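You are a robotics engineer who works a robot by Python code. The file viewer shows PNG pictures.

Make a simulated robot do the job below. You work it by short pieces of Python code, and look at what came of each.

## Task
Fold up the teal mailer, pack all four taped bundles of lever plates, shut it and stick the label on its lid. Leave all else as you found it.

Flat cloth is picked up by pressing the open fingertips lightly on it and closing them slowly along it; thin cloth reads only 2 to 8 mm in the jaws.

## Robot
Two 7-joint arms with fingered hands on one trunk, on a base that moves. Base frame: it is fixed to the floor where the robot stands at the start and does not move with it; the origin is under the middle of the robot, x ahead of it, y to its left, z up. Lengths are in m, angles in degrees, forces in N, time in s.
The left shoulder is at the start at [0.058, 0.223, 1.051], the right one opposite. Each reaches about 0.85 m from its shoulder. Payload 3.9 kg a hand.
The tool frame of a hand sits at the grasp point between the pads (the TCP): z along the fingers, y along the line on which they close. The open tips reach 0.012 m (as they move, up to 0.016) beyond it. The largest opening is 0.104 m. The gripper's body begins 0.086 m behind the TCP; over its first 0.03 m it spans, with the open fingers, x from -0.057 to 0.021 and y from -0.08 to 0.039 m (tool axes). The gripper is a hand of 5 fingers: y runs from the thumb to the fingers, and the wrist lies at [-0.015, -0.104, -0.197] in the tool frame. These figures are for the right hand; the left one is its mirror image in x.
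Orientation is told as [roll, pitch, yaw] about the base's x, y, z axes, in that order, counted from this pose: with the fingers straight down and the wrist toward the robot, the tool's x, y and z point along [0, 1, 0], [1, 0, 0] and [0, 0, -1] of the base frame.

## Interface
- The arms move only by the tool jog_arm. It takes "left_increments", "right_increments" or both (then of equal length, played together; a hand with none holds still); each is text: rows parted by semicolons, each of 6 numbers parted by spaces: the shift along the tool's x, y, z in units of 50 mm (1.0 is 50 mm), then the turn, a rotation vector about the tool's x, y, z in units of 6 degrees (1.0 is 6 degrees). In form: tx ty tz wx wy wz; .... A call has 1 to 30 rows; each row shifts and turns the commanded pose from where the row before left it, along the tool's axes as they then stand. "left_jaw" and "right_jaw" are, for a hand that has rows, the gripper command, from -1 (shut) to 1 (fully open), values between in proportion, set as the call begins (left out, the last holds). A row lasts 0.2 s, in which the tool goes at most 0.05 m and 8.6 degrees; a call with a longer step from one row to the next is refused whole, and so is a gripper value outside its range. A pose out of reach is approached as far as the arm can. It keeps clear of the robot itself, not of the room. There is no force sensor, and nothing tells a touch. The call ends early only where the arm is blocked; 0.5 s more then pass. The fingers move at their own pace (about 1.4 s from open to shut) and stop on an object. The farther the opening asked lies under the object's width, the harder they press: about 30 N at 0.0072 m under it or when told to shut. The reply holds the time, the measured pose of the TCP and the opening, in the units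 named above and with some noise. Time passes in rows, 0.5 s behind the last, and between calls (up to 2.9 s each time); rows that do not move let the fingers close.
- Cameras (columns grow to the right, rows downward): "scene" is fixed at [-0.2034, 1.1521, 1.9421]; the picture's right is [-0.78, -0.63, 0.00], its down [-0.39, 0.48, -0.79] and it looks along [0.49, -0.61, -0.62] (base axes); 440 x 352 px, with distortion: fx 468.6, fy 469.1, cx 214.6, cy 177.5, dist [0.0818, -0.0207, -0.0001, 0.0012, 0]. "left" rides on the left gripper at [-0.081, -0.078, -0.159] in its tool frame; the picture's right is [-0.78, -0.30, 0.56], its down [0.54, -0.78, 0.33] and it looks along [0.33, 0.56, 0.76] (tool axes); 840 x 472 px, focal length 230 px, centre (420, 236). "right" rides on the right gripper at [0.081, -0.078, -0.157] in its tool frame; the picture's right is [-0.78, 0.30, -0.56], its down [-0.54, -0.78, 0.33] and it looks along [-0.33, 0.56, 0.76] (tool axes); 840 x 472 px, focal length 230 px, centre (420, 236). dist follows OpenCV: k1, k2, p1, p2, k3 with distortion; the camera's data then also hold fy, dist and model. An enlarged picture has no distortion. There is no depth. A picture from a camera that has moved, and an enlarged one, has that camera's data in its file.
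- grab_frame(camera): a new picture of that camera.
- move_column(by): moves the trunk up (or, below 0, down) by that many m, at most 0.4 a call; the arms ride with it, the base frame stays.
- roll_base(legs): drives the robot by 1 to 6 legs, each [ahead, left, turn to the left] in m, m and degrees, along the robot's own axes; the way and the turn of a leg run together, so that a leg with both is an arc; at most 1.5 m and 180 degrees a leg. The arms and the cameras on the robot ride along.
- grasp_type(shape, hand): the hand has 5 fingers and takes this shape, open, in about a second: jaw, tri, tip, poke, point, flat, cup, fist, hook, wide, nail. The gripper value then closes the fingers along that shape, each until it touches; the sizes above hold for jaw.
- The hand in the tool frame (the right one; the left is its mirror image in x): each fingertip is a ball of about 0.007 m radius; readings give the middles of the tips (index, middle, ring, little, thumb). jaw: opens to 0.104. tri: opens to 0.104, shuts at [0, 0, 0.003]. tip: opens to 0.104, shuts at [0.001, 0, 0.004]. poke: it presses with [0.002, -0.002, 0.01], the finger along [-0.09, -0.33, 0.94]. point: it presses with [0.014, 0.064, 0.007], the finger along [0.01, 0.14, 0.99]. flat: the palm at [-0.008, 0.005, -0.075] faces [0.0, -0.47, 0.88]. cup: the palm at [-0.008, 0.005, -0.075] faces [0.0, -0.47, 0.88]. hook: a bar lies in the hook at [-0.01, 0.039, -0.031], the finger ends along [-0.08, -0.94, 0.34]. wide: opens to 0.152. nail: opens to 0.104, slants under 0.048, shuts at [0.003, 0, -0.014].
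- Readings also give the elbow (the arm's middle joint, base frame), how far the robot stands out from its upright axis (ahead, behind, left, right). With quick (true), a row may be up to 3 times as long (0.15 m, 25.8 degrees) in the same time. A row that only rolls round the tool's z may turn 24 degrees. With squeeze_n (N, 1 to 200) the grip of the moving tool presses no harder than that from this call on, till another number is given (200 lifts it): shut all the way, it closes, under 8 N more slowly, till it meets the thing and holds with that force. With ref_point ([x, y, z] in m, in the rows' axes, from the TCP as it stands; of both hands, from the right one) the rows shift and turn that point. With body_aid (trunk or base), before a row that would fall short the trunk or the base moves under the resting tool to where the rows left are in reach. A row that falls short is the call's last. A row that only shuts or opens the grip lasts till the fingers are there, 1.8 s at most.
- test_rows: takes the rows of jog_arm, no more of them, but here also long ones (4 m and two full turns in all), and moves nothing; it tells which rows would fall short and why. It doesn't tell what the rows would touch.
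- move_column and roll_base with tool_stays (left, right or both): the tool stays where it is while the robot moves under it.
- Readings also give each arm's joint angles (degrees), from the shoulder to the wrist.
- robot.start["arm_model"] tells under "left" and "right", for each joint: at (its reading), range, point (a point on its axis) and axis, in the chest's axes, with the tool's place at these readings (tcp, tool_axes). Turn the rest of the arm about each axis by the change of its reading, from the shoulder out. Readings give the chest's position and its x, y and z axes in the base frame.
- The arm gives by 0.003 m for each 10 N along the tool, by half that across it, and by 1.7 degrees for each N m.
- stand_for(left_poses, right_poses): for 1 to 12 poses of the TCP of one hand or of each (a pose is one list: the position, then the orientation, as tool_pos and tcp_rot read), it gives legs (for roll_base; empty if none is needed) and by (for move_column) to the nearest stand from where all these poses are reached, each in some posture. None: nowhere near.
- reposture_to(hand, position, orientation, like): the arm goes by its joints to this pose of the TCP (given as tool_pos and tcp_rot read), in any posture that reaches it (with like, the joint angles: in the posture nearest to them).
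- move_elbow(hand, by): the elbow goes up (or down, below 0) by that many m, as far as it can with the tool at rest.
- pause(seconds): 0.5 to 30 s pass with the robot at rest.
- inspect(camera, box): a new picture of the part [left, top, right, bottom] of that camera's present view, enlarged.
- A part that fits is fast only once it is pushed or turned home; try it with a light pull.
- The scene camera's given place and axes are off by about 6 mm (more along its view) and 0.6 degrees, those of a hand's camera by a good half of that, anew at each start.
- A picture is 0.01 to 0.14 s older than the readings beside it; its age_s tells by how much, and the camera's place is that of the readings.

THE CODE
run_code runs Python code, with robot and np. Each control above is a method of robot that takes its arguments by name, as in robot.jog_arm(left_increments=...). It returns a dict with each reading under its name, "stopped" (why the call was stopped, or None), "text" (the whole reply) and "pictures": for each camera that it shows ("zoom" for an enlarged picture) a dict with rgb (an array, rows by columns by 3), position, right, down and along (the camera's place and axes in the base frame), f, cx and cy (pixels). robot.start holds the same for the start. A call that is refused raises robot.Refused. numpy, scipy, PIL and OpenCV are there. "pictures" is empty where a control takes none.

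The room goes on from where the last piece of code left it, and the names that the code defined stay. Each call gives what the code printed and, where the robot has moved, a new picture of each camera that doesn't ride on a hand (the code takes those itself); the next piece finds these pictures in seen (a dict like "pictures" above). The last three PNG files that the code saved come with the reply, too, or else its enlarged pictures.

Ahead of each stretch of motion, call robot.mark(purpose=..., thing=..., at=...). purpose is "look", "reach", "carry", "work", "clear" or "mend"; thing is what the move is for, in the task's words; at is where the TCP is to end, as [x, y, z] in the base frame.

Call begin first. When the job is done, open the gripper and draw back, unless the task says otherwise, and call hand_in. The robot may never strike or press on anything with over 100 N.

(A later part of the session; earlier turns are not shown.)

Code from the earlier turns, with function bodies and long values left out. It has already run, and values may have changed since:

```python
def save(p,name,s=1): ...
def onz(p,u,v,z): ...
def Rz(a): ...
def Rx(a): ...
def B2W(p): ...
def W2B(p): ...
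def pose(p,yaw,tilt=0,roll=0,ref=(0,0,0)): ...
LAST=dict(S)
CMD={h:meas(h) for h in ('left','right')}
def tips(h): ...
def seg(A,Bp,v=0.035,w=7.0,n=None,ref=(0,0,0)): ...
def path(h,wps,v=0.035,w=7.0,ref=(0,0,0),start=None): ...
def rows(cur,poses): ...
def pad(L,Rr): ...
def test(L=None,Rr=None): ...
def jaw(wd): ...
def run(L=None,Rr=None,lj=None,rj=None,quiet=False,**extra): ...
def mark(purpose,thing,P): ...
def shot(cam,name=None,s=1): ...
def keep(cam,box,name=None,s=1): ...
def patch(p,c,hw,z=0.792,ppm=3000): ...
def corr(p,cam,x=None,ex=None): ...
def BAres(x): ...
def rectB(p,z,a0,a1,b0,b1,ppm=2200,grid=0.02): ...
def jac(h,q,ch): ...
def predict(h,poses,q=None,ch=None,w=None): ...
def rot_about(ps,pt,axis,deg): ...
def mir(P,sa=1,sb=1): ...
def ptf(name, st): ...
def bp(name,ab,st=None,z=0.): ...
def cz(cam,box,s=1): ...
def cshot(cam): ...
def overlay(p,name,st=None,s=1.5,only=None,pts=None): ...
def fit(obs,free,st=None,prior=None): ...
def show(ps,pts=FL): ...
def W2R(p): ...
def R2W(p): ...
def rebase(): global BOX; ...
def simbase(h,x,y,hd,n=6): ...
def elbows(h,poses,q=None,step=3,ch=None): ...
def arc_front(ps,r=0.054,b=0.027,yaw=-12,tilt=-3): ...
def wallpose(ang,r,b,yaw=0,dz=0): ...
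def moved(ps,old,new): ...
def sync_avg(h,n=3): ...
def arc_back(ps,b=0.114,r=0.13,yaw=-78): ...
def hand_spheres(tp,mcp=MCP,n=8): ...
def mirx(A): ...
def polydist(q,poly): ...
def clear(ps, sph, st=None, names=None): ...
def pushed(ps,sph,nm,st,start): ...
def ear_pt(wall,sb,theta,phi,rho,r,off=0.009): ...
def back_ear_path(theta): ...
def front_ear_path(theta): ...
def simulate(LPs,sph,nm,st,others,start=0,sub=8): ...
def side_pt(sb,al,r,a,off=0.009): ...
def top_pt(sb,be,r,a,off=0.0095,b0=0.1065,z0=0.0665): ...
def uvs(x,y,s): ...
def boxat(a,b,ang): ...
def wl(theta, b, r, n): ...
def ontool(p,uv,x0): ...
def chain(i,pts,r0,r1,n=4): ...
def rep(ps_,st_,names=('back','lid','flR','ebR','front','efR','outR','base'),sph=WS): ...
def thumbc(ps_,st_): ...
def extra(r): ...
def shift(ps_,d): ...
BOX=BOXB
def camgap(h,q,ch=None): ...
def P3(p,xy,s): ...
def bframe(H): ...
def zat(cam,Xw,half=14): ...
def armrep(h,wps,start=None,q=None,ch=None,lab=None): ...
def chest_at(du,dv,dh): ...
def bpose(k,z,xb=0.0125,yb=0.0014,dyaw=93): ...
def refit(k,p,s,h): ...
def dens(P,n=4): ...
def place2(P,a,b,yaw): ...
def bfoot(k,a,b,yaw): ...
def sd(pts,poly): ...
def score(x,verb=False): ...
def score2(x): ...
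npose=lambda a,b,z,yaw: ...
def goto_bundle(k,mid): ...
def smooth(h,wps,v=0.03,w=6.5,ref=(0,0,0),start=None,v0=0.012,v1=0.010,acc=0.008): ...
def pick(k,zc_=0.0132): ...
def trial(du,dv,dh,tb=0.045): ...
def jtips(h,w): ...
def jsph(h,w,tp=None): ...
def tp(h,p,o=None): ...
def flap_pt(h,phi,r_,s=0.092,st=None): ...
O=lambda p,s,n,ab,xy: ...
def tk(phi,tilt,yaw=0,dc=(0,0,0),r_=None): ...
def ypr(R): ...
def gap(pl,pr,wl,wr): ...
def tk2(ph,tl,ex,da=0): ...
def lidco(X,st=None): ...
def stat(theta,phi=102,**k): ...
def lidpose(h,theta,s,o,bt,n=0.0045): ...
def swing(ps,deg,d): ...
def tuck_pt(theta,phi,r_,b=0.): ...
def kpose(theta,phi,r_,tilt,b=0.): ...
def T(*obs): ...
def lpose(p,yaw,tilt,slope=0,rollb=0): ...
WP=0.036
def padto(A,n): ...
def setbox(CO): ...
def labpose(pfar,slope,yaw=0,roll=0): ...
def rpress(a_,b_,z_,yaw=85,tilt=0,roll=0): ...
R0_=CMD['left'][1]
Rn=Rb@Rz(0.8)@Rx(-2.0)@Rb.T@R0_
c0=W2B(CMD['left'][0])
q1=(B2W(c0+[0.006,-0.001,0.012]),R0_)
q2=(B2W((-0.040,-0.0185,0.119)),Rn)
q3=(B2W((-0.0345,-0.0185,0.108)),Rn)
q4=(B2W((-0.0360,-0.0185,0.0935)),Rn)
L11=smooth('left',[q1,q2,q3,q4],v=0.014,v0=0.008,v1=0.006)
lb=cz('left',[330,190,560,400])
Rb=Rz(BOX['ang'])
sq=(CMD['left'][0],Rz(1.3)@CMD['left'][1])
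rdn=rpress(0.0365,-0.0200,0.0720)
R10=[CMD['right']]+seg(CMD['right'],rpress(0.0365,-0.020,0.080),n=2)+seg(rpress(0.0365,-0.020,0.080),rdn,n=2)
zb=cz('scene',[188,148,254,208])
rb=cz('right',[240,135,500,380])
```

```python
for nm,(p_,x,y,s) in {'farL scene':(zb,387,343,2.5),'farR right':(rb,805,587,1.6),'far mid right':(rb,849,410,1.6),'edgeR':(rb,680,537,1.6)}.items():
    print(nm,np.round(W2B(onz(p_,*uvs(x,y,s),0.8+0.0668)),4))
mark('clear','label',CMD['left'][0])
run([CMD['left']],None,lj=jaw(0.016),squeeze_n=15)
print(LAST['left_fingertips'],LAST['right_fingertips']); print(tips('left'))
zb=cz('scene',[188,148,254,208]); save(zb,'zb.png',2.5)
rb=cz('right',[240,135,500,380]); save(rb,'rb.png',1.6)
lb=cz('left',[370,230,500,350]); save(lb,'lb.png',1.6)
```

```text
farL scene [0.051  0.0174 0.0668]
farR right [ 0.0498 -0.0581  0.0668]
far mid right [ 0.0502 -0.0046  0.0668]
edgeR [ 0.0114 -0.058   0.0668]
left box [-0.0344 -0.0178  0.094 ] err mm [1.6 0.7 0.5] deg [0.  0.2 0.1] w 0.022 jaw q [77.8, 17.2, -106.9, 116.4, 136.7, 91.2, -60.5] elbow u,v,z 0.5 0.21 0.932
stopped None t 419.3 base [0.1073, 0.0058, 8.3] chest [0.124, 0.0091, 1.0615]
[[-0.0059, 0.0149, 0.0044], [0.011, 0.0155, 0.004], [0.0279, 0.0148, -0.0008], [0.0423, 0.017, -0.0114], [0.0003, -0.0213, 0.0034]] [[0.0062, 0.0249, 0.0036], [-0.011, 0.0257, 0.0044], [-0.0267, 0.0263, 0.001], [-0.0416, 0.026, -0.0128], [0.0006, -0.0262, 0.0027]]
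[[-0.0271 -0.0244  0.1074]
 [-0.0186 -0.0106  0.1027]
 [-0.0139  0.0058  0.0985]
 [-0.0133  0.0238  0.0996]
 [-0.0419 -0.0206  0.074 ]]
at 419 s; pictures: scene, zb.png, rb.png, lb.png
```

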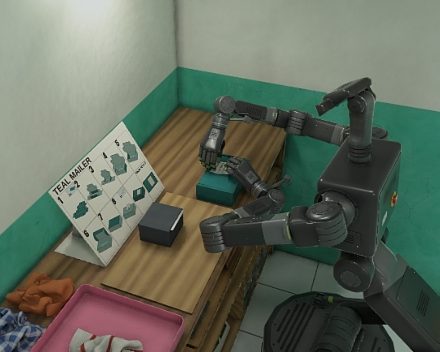

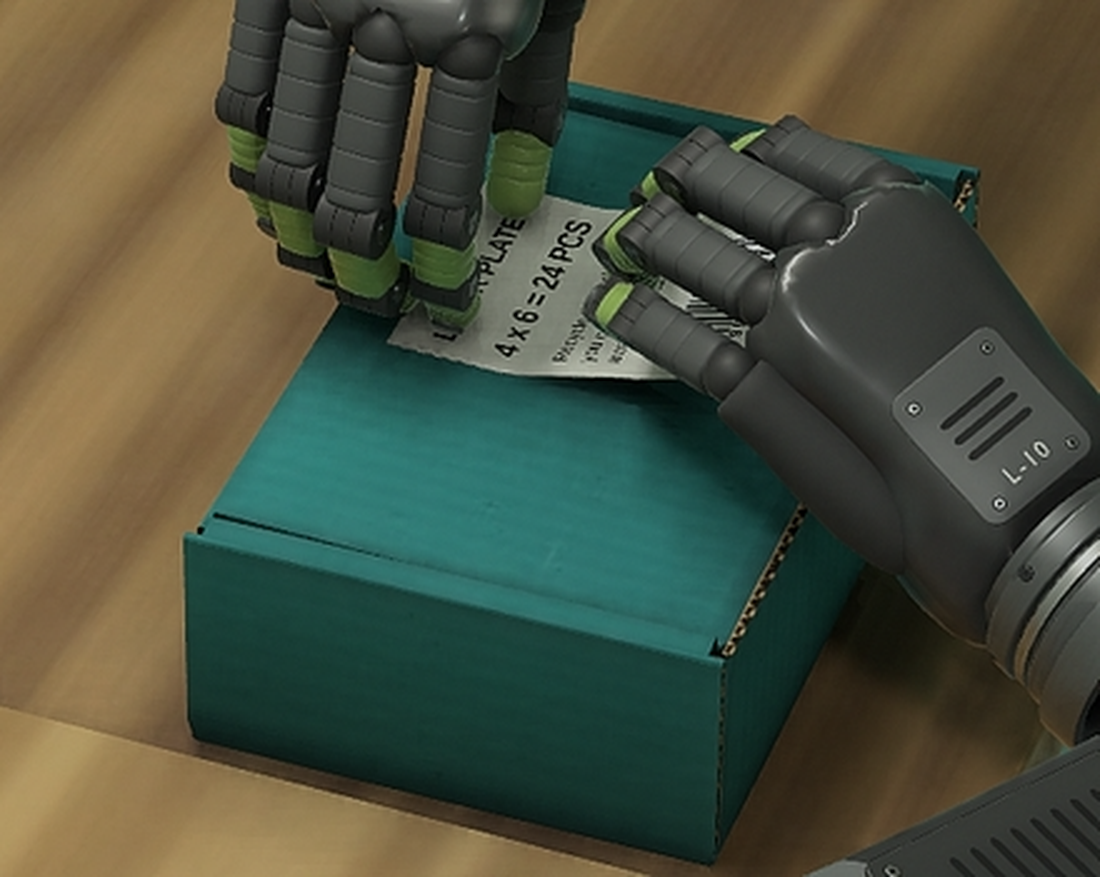

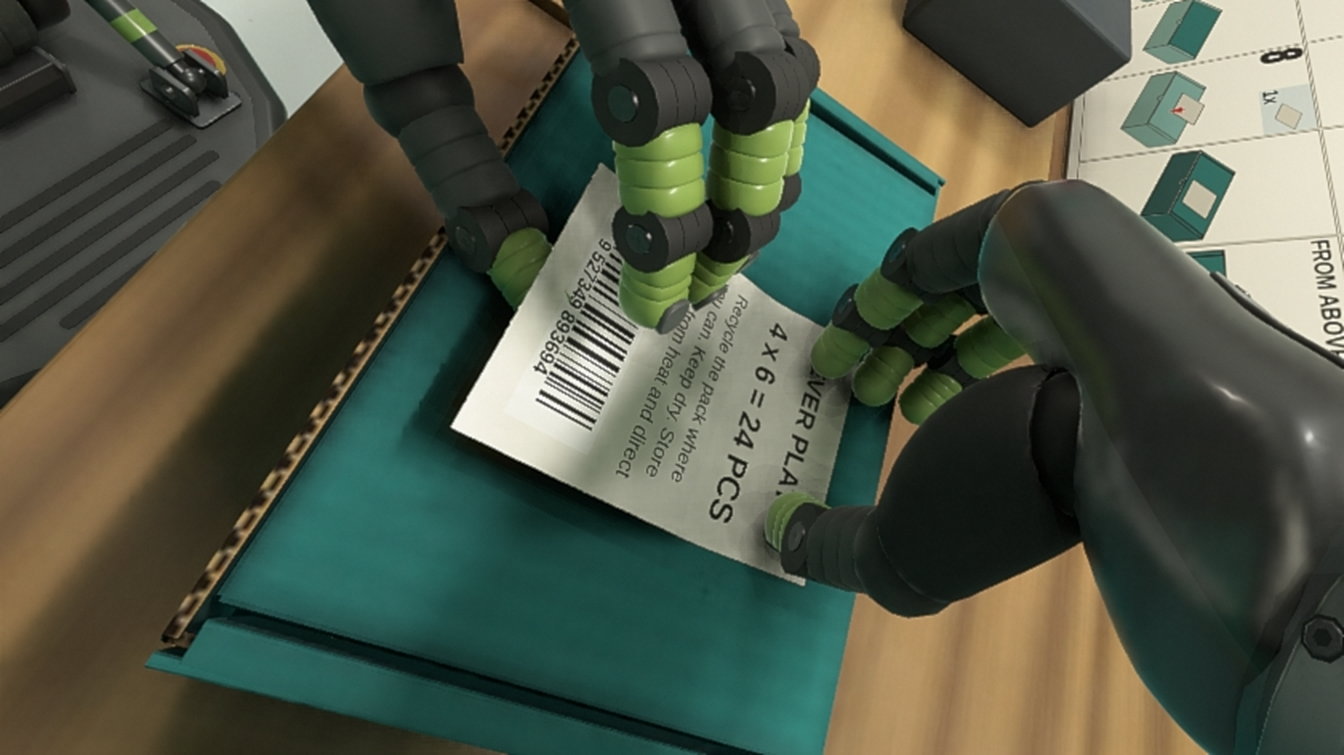

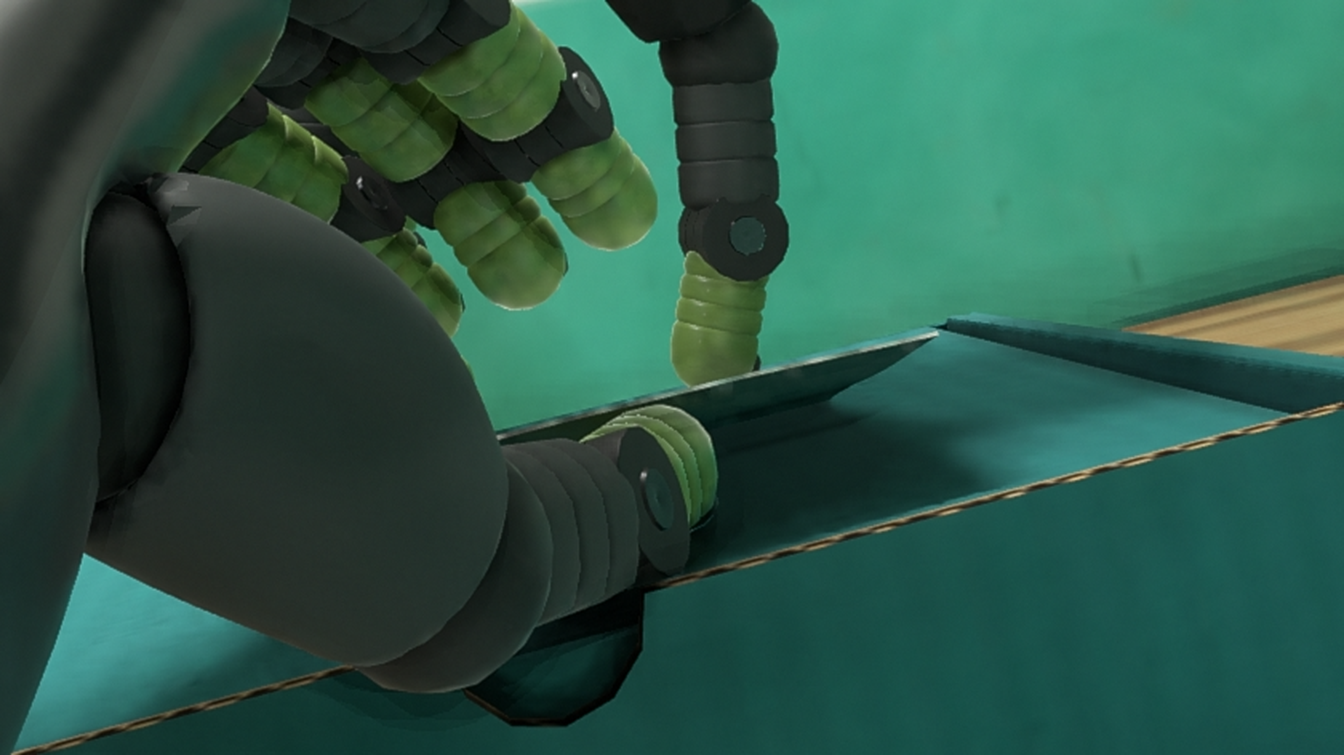

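```python
base9=CMD['left']
s1=shift(base9,(-0.002,0,0.005)); s2=shift(base9,(-0.009,0,0.008))
run([s1,s2],None)
print(LAST['left_fingertips'],LAST['right_fingertips']); print(tips('left'))
zb=cz('scene',[188,148,254,208]); save(zb,'zb.png',2.5)
rb=cz('right',[240,135,500,380]); save(rb,'rb.png',1.6)
lb=cz('left',[370,230,500,350]); save(lb,'lb.png',1.6)
```

```text
left box [-0.0427 -0.0165  0.1042] err mm [2.3 2.  2.7] deg [0.1 0.3 0.3] w 0.0189 jaw q [77.9, 17.0, -106.3, 118.7, 137.1, 92.6, -62.6] elbow u,v,z 0.5 0.22 0.9354
stopped None t 420.2 base [0.1072, 0.0058, 8.3] chest [0.1245, 0.0089, 1.0592]
[[-0.0059, 0.0149, 0.0044], [0.011, 0.0155, 0.004], [0.0279, 0.0148, -0.0008], [0.0423, 0.017, -0.0114], [-0.0013, -0.0186, 0.0033]] [[0.0062, 0.0249, 0.0036], [-0.0104, 0.0238, 0.004], [-0.0267, 0.0263, 0.001], [-0.0416, 0.026, -0.0128], [0.0006, -0.0262, 0.0027]]
[[-0.0354 -0.0231  0.1176]
 [-0.027  -0.0092  0.1129]
 [-0.0223  0.0072  0.1086]
 [-0.0217  0.0252  0.1098]
 [-0.0499 -0.0204  0.0871]]
at 420 s; pictures: scene, zb.png, rb.png, lb.png
```

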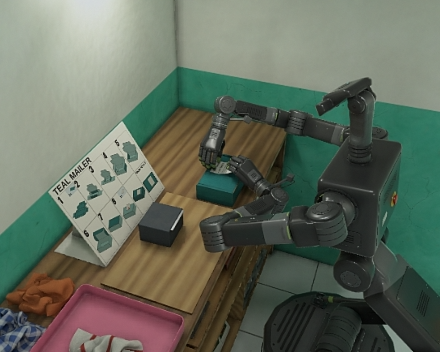

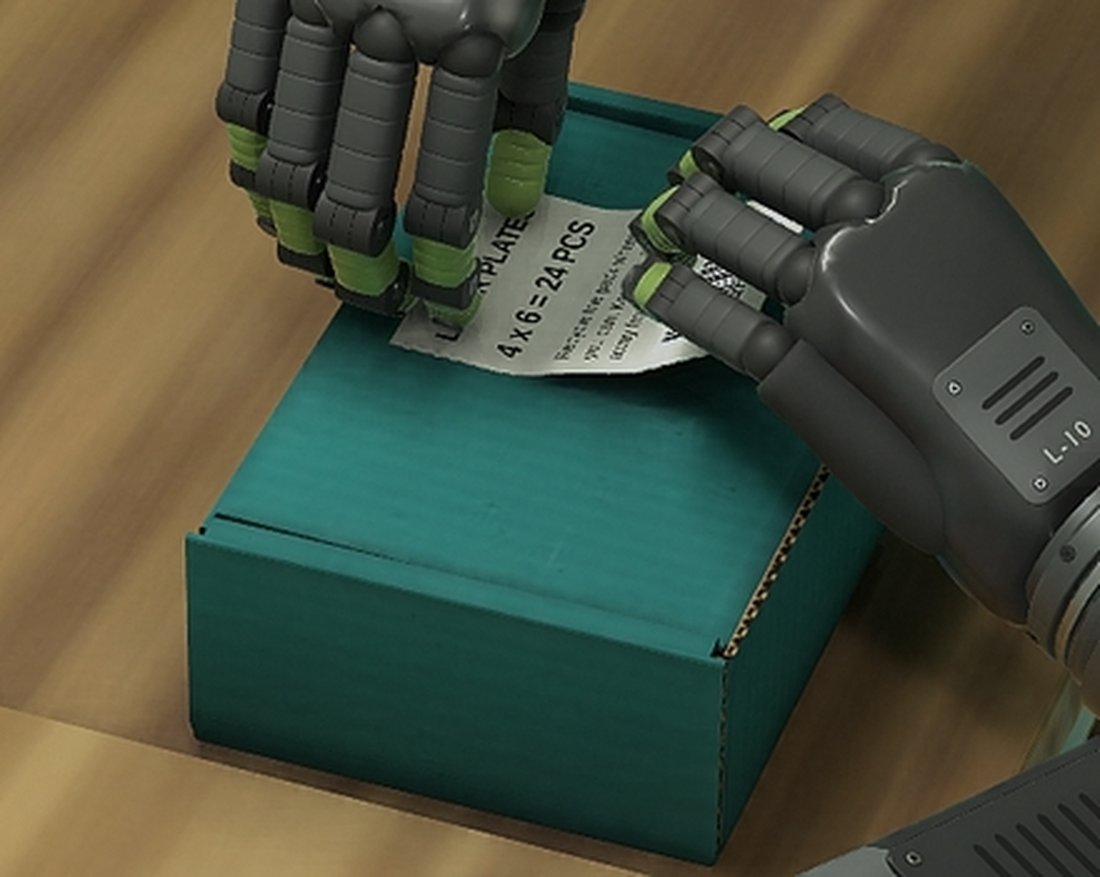

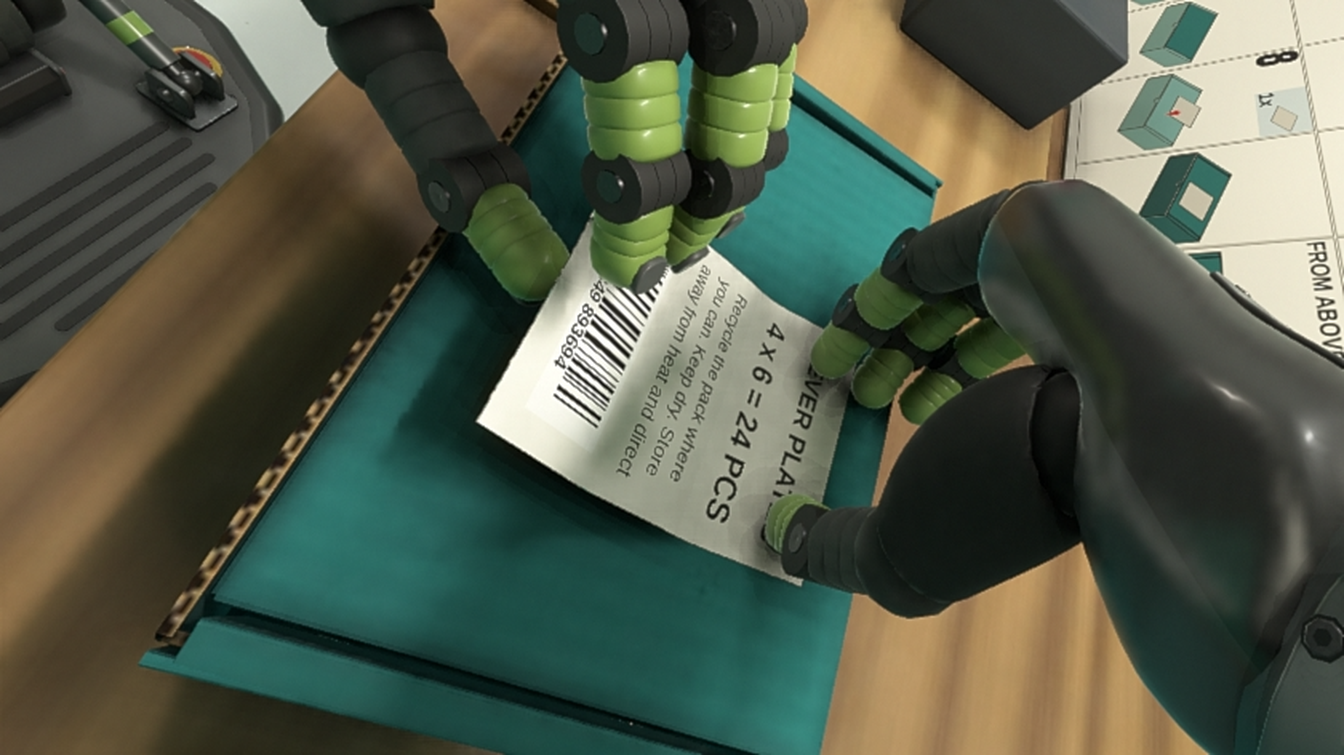

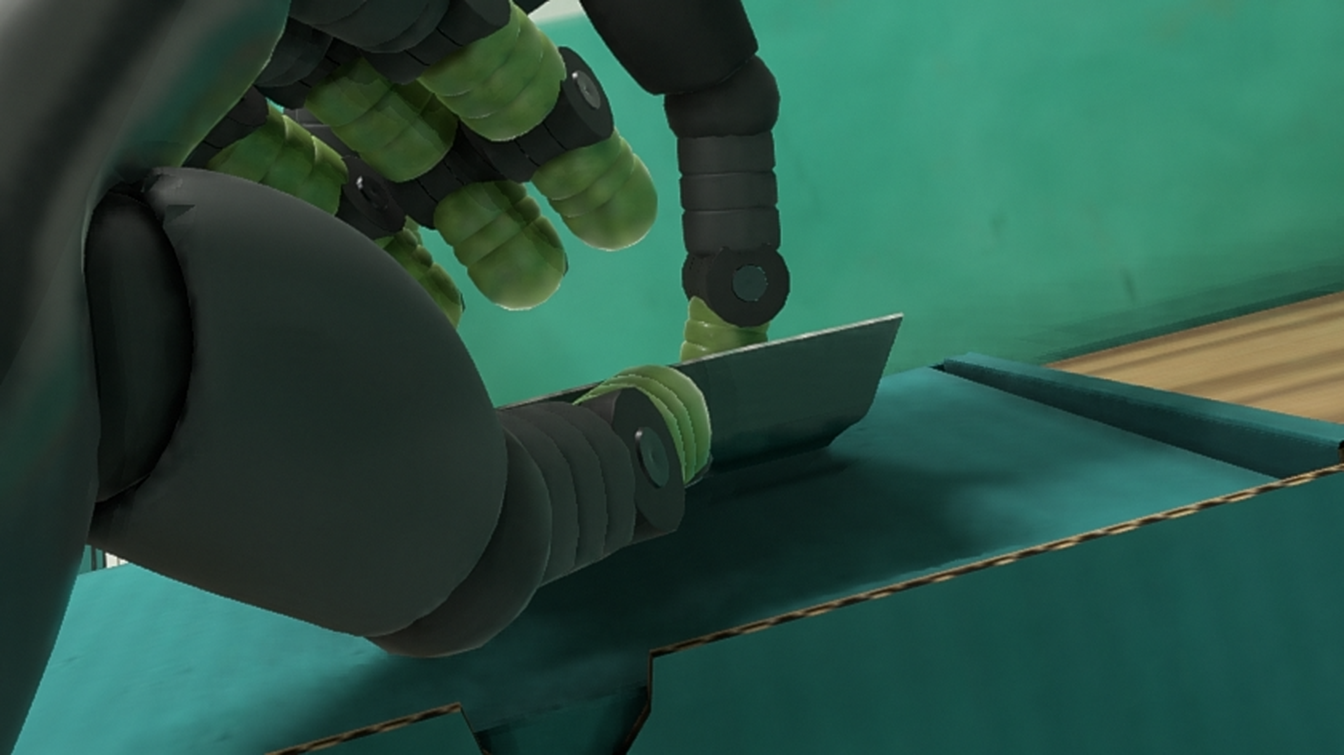

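```python
s3=shift(base9,(-0.032,0.004,0.010))
k1=pose((-0.075,0.06,0.135),-18,52,-28)
park=pose((-0.035,0.19,0.175),-55,32,-14)
L12=smooth('left',[s3,k1,park],v=0.028,w=6.5,v0=0.009,v1=0.012)
print(len(L12),[gap(x,CMD['right'],0.02,WP) for x in L12][:5])
S=jsph('left',0.02)
print([round(float(min(W2B(p_[0]+p_[1]@c)[2]-r_ for i,c,r_ in S if i<=4)),3) for p_ in L12])
elbows('left',L12,step=3)
ok=test(L12,None)
if ok:
    mark('clear','label',park[0])
    run(L12,None)
    zb=cz('scene',[188,148,254,208]); save(zb,'zb.png',2.5)
    rb=cz('right',[240,135,500,380]); save(rb,'rb.png',1.6)
    l=cshot('left'); save(l,'l.png',1.5)
```

```text
12 [0.052, 0.066, 0.072, 0.075, 0.082]
[0.076, 0.078, 0.087, 0.098, 0.108, 0.117, 0.126, 0.134, 0.141, 0.149, 0.153, 0.156]
l 0 [  77.   16. -107.  119.  136.   94.  -63.] elbow uvz 0.5 0.21 0.93 wrist 0.37 -0.06 0.88
l 3 [  83.   28. -107.  135.  145.   87.  -66.] elbow uvz 0.5 0.27 0.96 wrist 0.36 0.01 0.92
l 6 [ 100.   54. -107.  143.  164.   53.  -65.] elbow uvz 0.44 0.4 1.05 wrist 0.41 0.1 0.99
l 9 [ 135.   67. -130.  133.  199.   10.  -88.] elbow uvz 0.36 0.46 1.12 wrist 0.49 0.19 1.06
l 11 [ 156.   60. -152.  126.  207.   -7.  -92.] elbow uvz 0.35 0.44 1.18 wrist 0.51 0.21 1.08
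TEST: every row is in reach
left box [-0.0346  0.1896  0.177 ] err mm [ 0.4 -0.4  2. ] deg [0.2 0.  0.2] w 0.0181 jaw q [151.0, 64.2, -144.8, 126.3, 160.3, -6.6, -46.6] elbow u,v,z 0.35 0.46 1.1618
stopped None t 423.6 base [0.1072, 0.0058, 8.3] chest [0.1243, 0.0108, 1.0595]
at 424 s; pictures: scene, zb.png, rb.png, l.png
```

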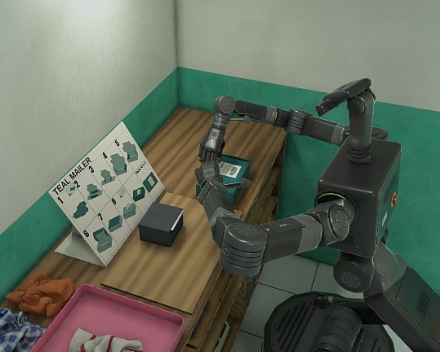

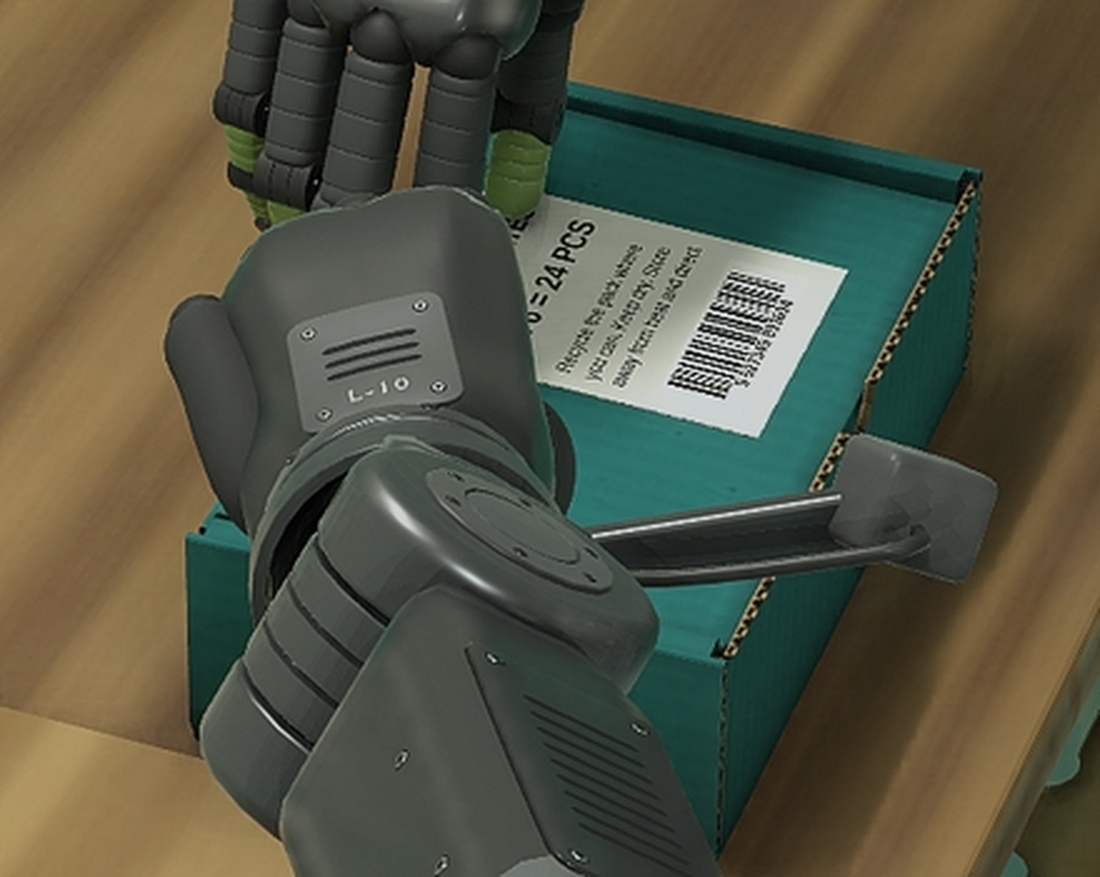

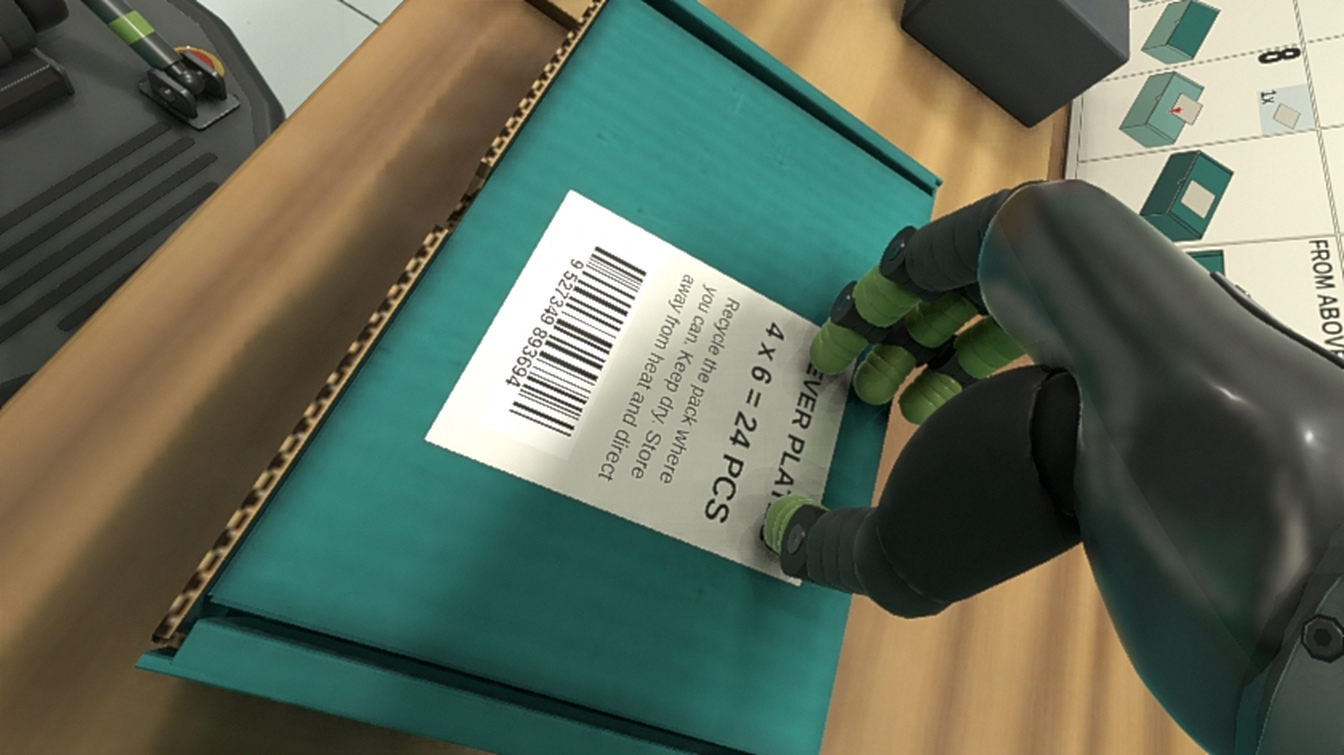

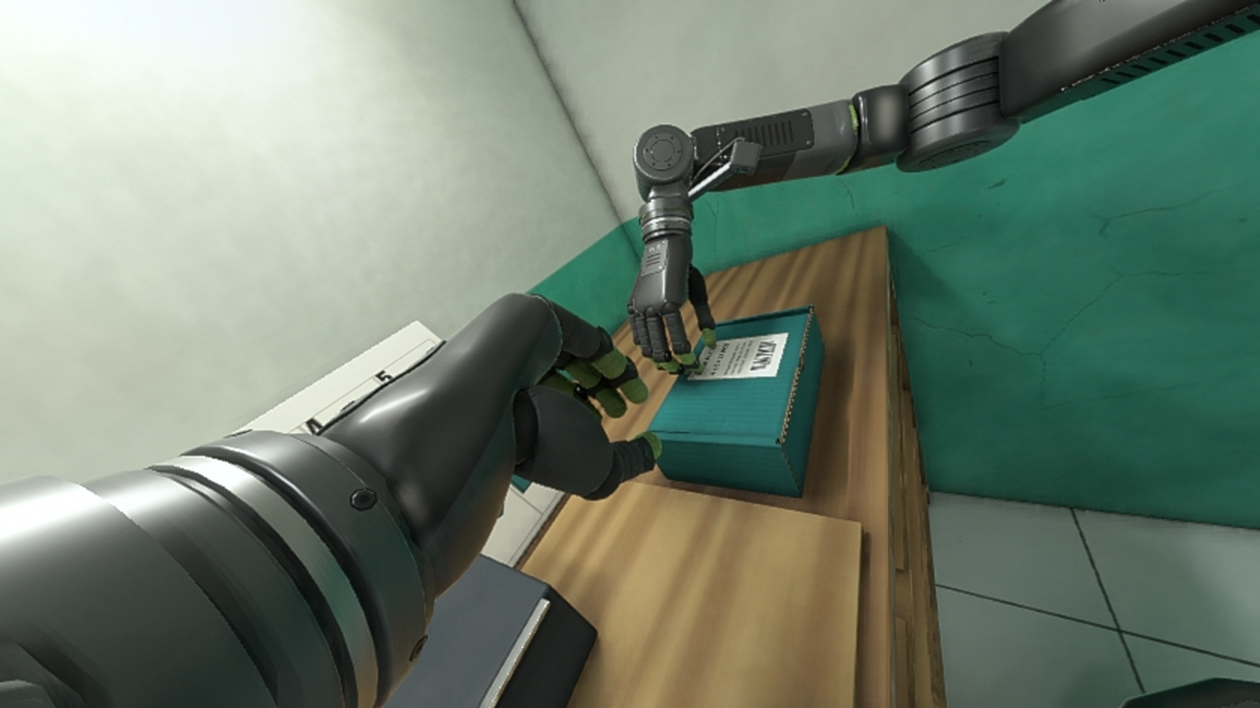

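```python
lb=cz('left',[420,190,570,340]); save(lb,'lb.png',1.6)
pre1=cz('right',[260,190,370,300]); save(pre1,'pre1.png',1.6)
for k,o in {'nearR':[(zb,849,270,2.5),(rb,425,439,1.6)],'nearL':[(zb,759,437,2.5),(rb,571,189,1.6)],
   'boxFR':[(rb,135,667,1.6),(zb,982,170,2.5)],'boxBL':[(zb,187,537,2.5),(rb,943,182,1.6)]}.items():
    X,e=T(*o); print(k,np.round(W2B(X),4),np.round(e,4))
print(np.round(W2B(onz(rb,*uvs(799,586,1.6),0.8+0.0668)),4))
for roll in (-3,0,3):
    p_=rpress(0.012,-0.02,0.076,85,0,roll)
    print(roll,[np.round(W2B(p_[0]+p_[1]@np.array(t)),4).tolist() for t in [[0.0062,0.0249,0.0036],[-0.011,0.0257,0.0044],[0.0006,-0.0262,0.0027]]])
print(tips('right'), jtips('right',0.011))
```

```text
nearR [-0.0511 -0.0573  0.0646] [0.0003 0.0003]
nearL [-0.0506  0.0183  0.0644] [0.0003 0.0003]
boxFR [-0.0723 -0.1086  0.0675] [0.0004 0.0004]
boxBL [0.0699 0.1087 0.0659] [0.0006 0.0006]
[ 0.0481 -0.058   0.0668]
-3 [[0.011, 0.0051, 0.0757], [0.0282, 0.0044, 0.0758], [0.0121, -0.0463, 0.0769]]
0 [[0.011, 0.0051, 0.0759], [0.0282, 0.0044, 0.0751], [0.0121, -0.0463, 0.0768]]
3 [[0.011, 0.0051, 0.0761], [0.0281, 0.0044, 0.0744], [0.0121, -0.0463, 0.0767]]
[[ 0.0357  0.0049  0.0754]
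 [ 0.0538  0.0038  0.0756]
 [ 0.0692  0.0022  0.0785]
 [ 0.084   0.0006  0.0923]
 [ 0.0384 -0.049   0.0761]] [[ 0.006   0.0125  0.0039]
 [-0.011   0.0125  0.004 ]
 [-0.0271  0.0135  0.    ]
 [-0.0421  0.015  -0.0127]
 [-0.     -0.0135  0.0029]]
at 424 s; pictures: lb.png, pre1.png
```

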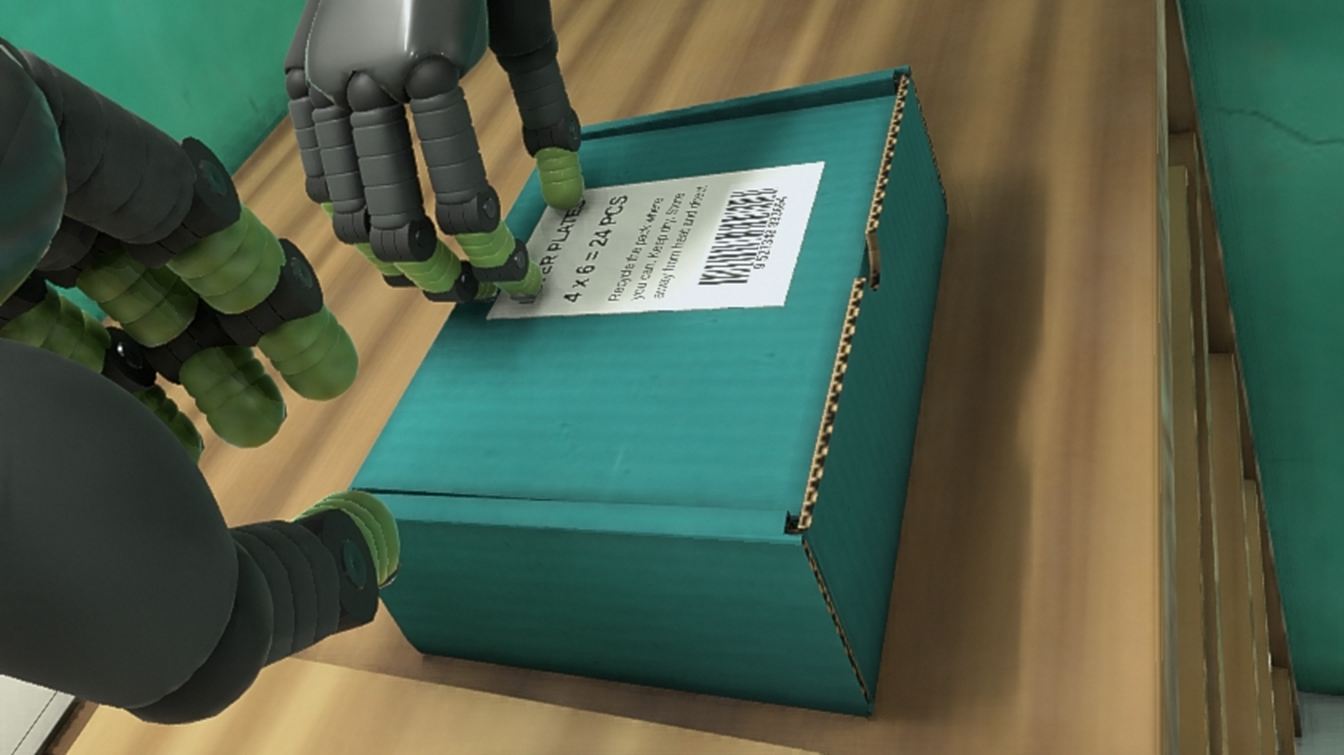

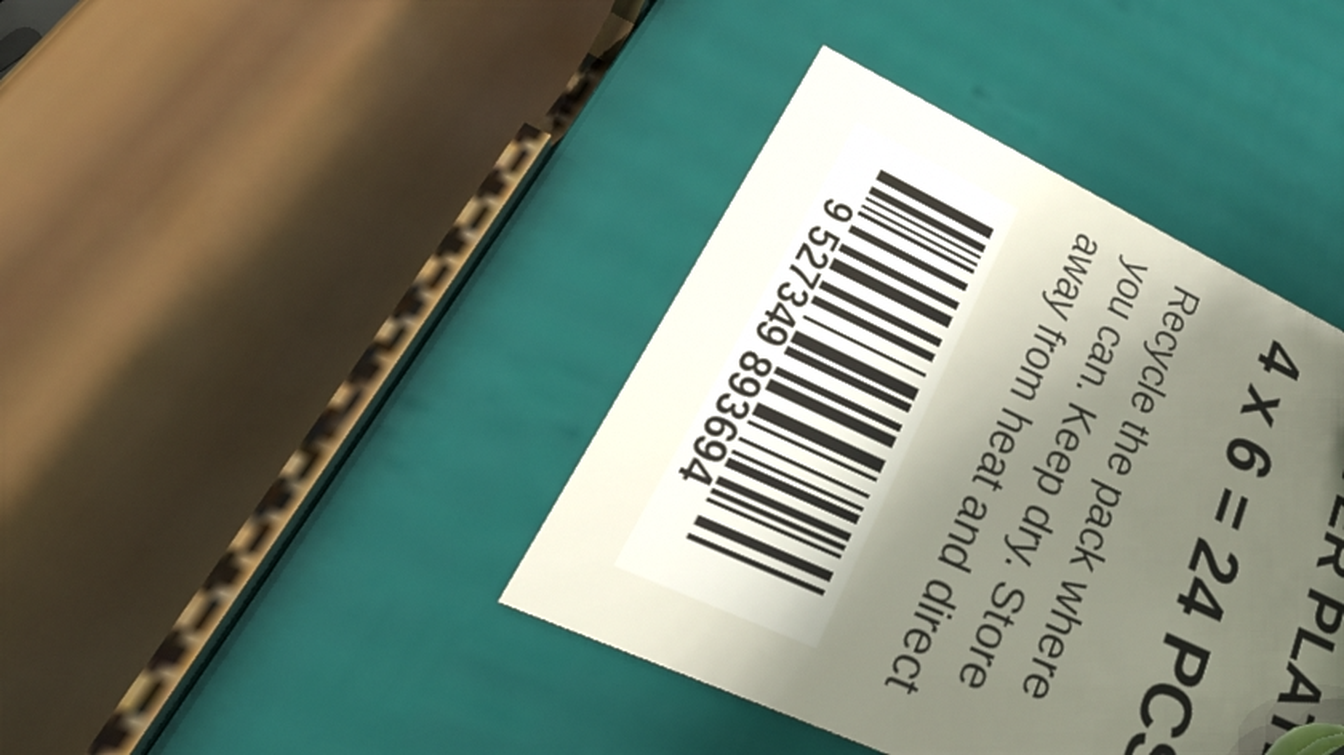

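```python
def lidz(a_): return 0.0667-(0.05-a_)*0.021
def dabs(start,spots,roll=-6,yaw=85):
    out=[]; a0,b0=start
    for a_,b_ in spots:
        out+=[rpress(a0,b0,lidz(a0)+0.017,yaw,0,roll),
              rpress(a0+(a_-a0)*0.8,b0+(b_-b0)*0.8,lidz(a_)+0.020,yaw,0,roll),
              rpress(a_,b_,lidz(a_)+0.013,yaw,0,roll)]+[rpress(a_,b_,lidz(a_)+0.0042,yaw,0,roll)]*3
        a0,b0=a_,b_
    return out
D1=dabs((0.0365,-0.020),[(0.0118,-0.0193),(-0.0132,-0.0193),(-0.0382,-0.0193)])
D1[0]=rpress(0.0365,-0.020,lidz(0.0365)+0.017,85,0,0)
D1[1]=rpress(0.017,-0.0195,lidz(0.012)+0.020,85,0,-5)
print(len(D1),min(gap(CMD['left'],x,0.02,WP) for x in D1)); elbows('right',D1,step=9)
if test(None,D1):
    mark('work','label',D1[-1][0])
    run(None,D1)
    print(tips('right'),LAST['right_fingertips'])
    lb=cz('left',[420,190,570,340]); save(lb,'lb.png',1.6)
    rb=cz('right',[300,170,520,380]); save(rb,'rb.png',1.6)
```

```text
18 0.144
r 0 [ 86.  23. -59.  69.  99. -87. -53.] elbow uvz 0.4 -0.41 0.99 wrist 0.66 -0.29 1.08
r 9 [ 80.  33. -58.  91.  95. -80. -45.] elbow uvz 0.36 -0.46 0.97 wrist 0.59 -0.29 1.07
r 17 [ 79.  36. -58.  97.  95. -79. -42.] elbow uvz 0.35 -0.47 0.97 wrist 0.57 -0.29 1.07
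TEST: every row is in reach
right box [-0.0361 -0.0172  0.0775] err mm [-0.5  2.3  4.7] deg [0.4 0.3 0. ] w 0.0367 jaw q [78.6, 35.6, -57.1, 97.5, 95.5, -79.7, -41.4] elbow u,v,z 0.35 -0.47 0.9666
stopped None t 427.5 base [0.1072, 0.0058, 8.3] chest [0.1238, 0.0109, 1.0609]
[[-0.0398  0.008   0.0731]
 [-0.0221  0.0071  0.0749]
 [-0.0073  0.0067  0.0793]
 [ 0.0061  0.0051  0.0945]
 [-0.0379 -0.0428  0.0743]] [[0.0063, 0.0248, 0.004], [-0.0115, 0.0254, 0.0039], [-0.0267, 0.0263, 0.001], [-0.0416, 0.026, -0.0128], [-0.0001, -0.0257, 0.003]]
at 427 s; pictures: scene, lb.png, rb.png
```

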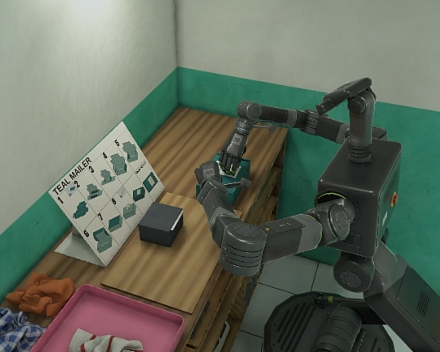

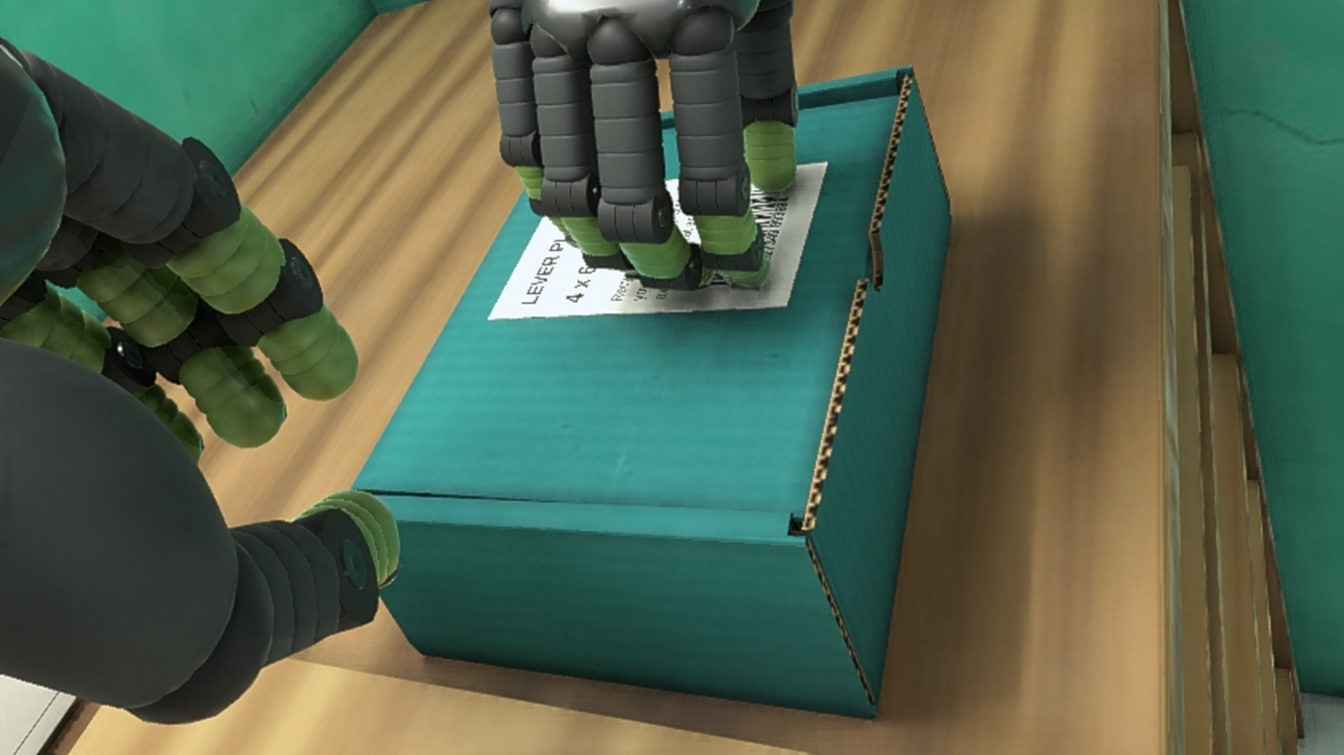

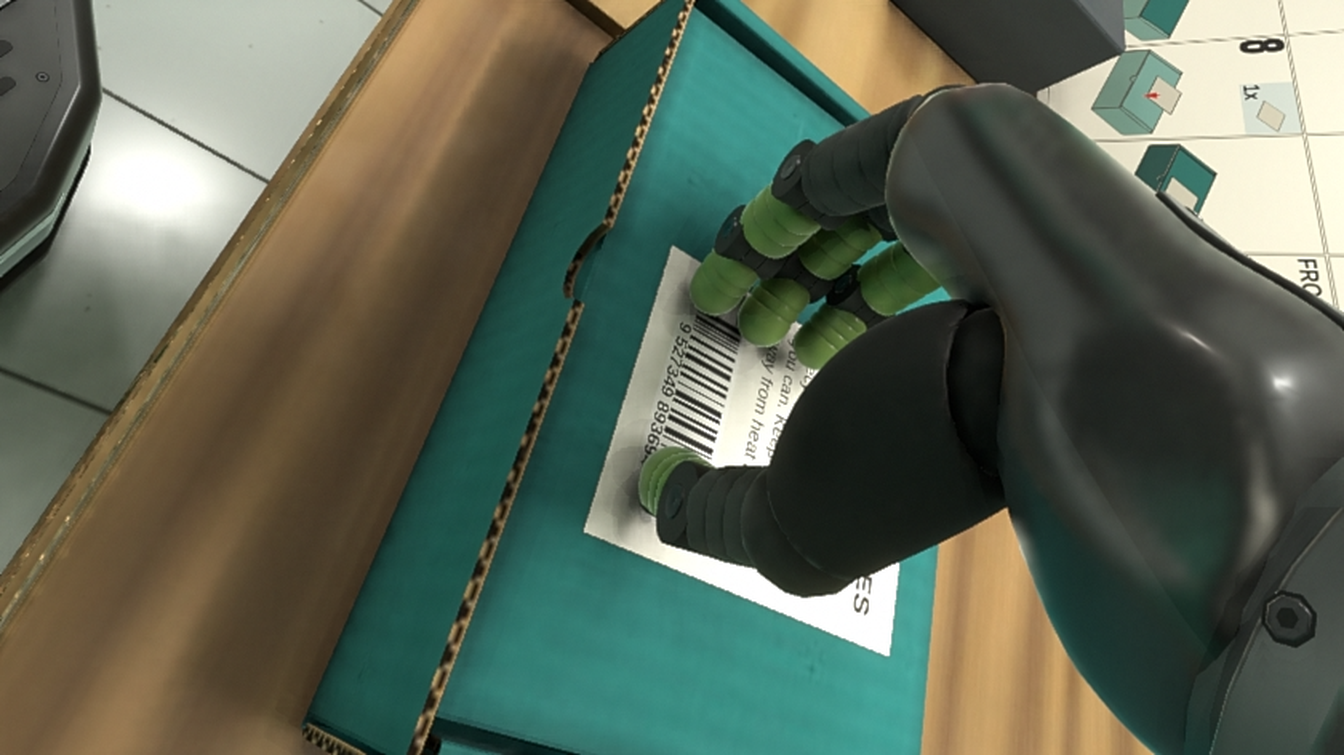

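```python
def rock(start,spots,roll=-6,yaw=85,first_up=True):
    out=[]; a0,b0=start
    for i,(a_,b_) in enumerate(spots):
        if first_up or i>0: out.append(rpress(a0,b0,lidz(a0)+0.017,yaw,-1,roll))
        out+=[rpress(a0+(a_-a0)*0.8,b0+(b_-b0)*0.8,lidz(a_)+0.020,yaw,1,roll),
              rpress(a_,b_,lidz(a_)+0.013,yaw,2.5,roll)]+[rpress(a_,b_,lidz(a_)+0.0045,yaw,2.5,roll)]*2+[rpress(a_,b_,lidz(a_)+0.0045,yaw,-2.5,roll)]*2
        a0,b0=a_,b_
    return out
up=rpress(-0.0382,-0.0215,lidz(-0.038)+0.019,85,0,-6)
BM=-0.0328
D2=rock((-0.0382,-0.0215),[(-0.0385,BM),(-0.0135,BM),(0.0115,BM),(0.0365,BM)],first_up=False)
print(len(D2)); elbows('right',D2,step=9)
if test(None,[up]+D2):
    mark('work','label',D2[-1][0])
    run(None,[up],quiet=True)
    run(None,D2,rj=jaw(0.011))
    print(tips('right'),LAST['right_fingertips'])
    lb=cz('left',[420,190,570,340]); save(lb,'lb.png',1.6)
    rb=cz('right',[240,135,500,380]); save(rb,'rb.png',1.6)
```

```text
27
r 0 [ 79.  37. -56.  97.  97. -81. -43.] elbow uvz 0.35 -0.48 0.97 wrist 0.57 -0.3 1.08
r 9 [ 78.  35. -56.  90.  97. -80. -48.] elbow uvz 0.35 -0.47 0.97 wrist 0.59 -0.31 1.07
r 18 [ 82.  30. -59.  83.  94. -83. -50.] elbow uvz 0.38 -0.45 0.98 wrist 0.62 -0.29 1.08
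r 26 [ 84.  27. -59.  75.  94. -83. -53.] elbow uvz 0.39 -0.43 0.99 wrist 0.64 -0.29 1.08
TEST: every row is in reach
right box [ 0.0401 -0.0304  0.0782] err mm [0.9 2.5 3.5] deg [0.7 0.1 0.1] w 0.0121 jaw q [83.8, 26.0, -58.0, 75.4, 94.1, -84.1, -53.1] elbow u,v,z 0.39 -0.43 0.9845
stopped None t 434.4 base [0.1072, 0.0058, 8.3] chest [0.1226, 0.0115, 1.062]
[[ 0.0351 -0.0202  0.0742]
 [ 0.0523 -0.0182  0.0745]
 [ 0.0689 -0.0202  0.0792]
 [ 0.0815 -0.0175  0.0943]
 [ 0.0391 -0.0447  0.0756]] [[0.0061, 0.0099, 0.0031], [-0.0108, 0.0133, 0.0044], [-0.0279, 0.0126, 0.0014], [-0.0417, 0.0159, -0.0125], [0.0, -0.0142, 0.0031]]
at 434 s; pictures: scene, lb.png, rb.png
```

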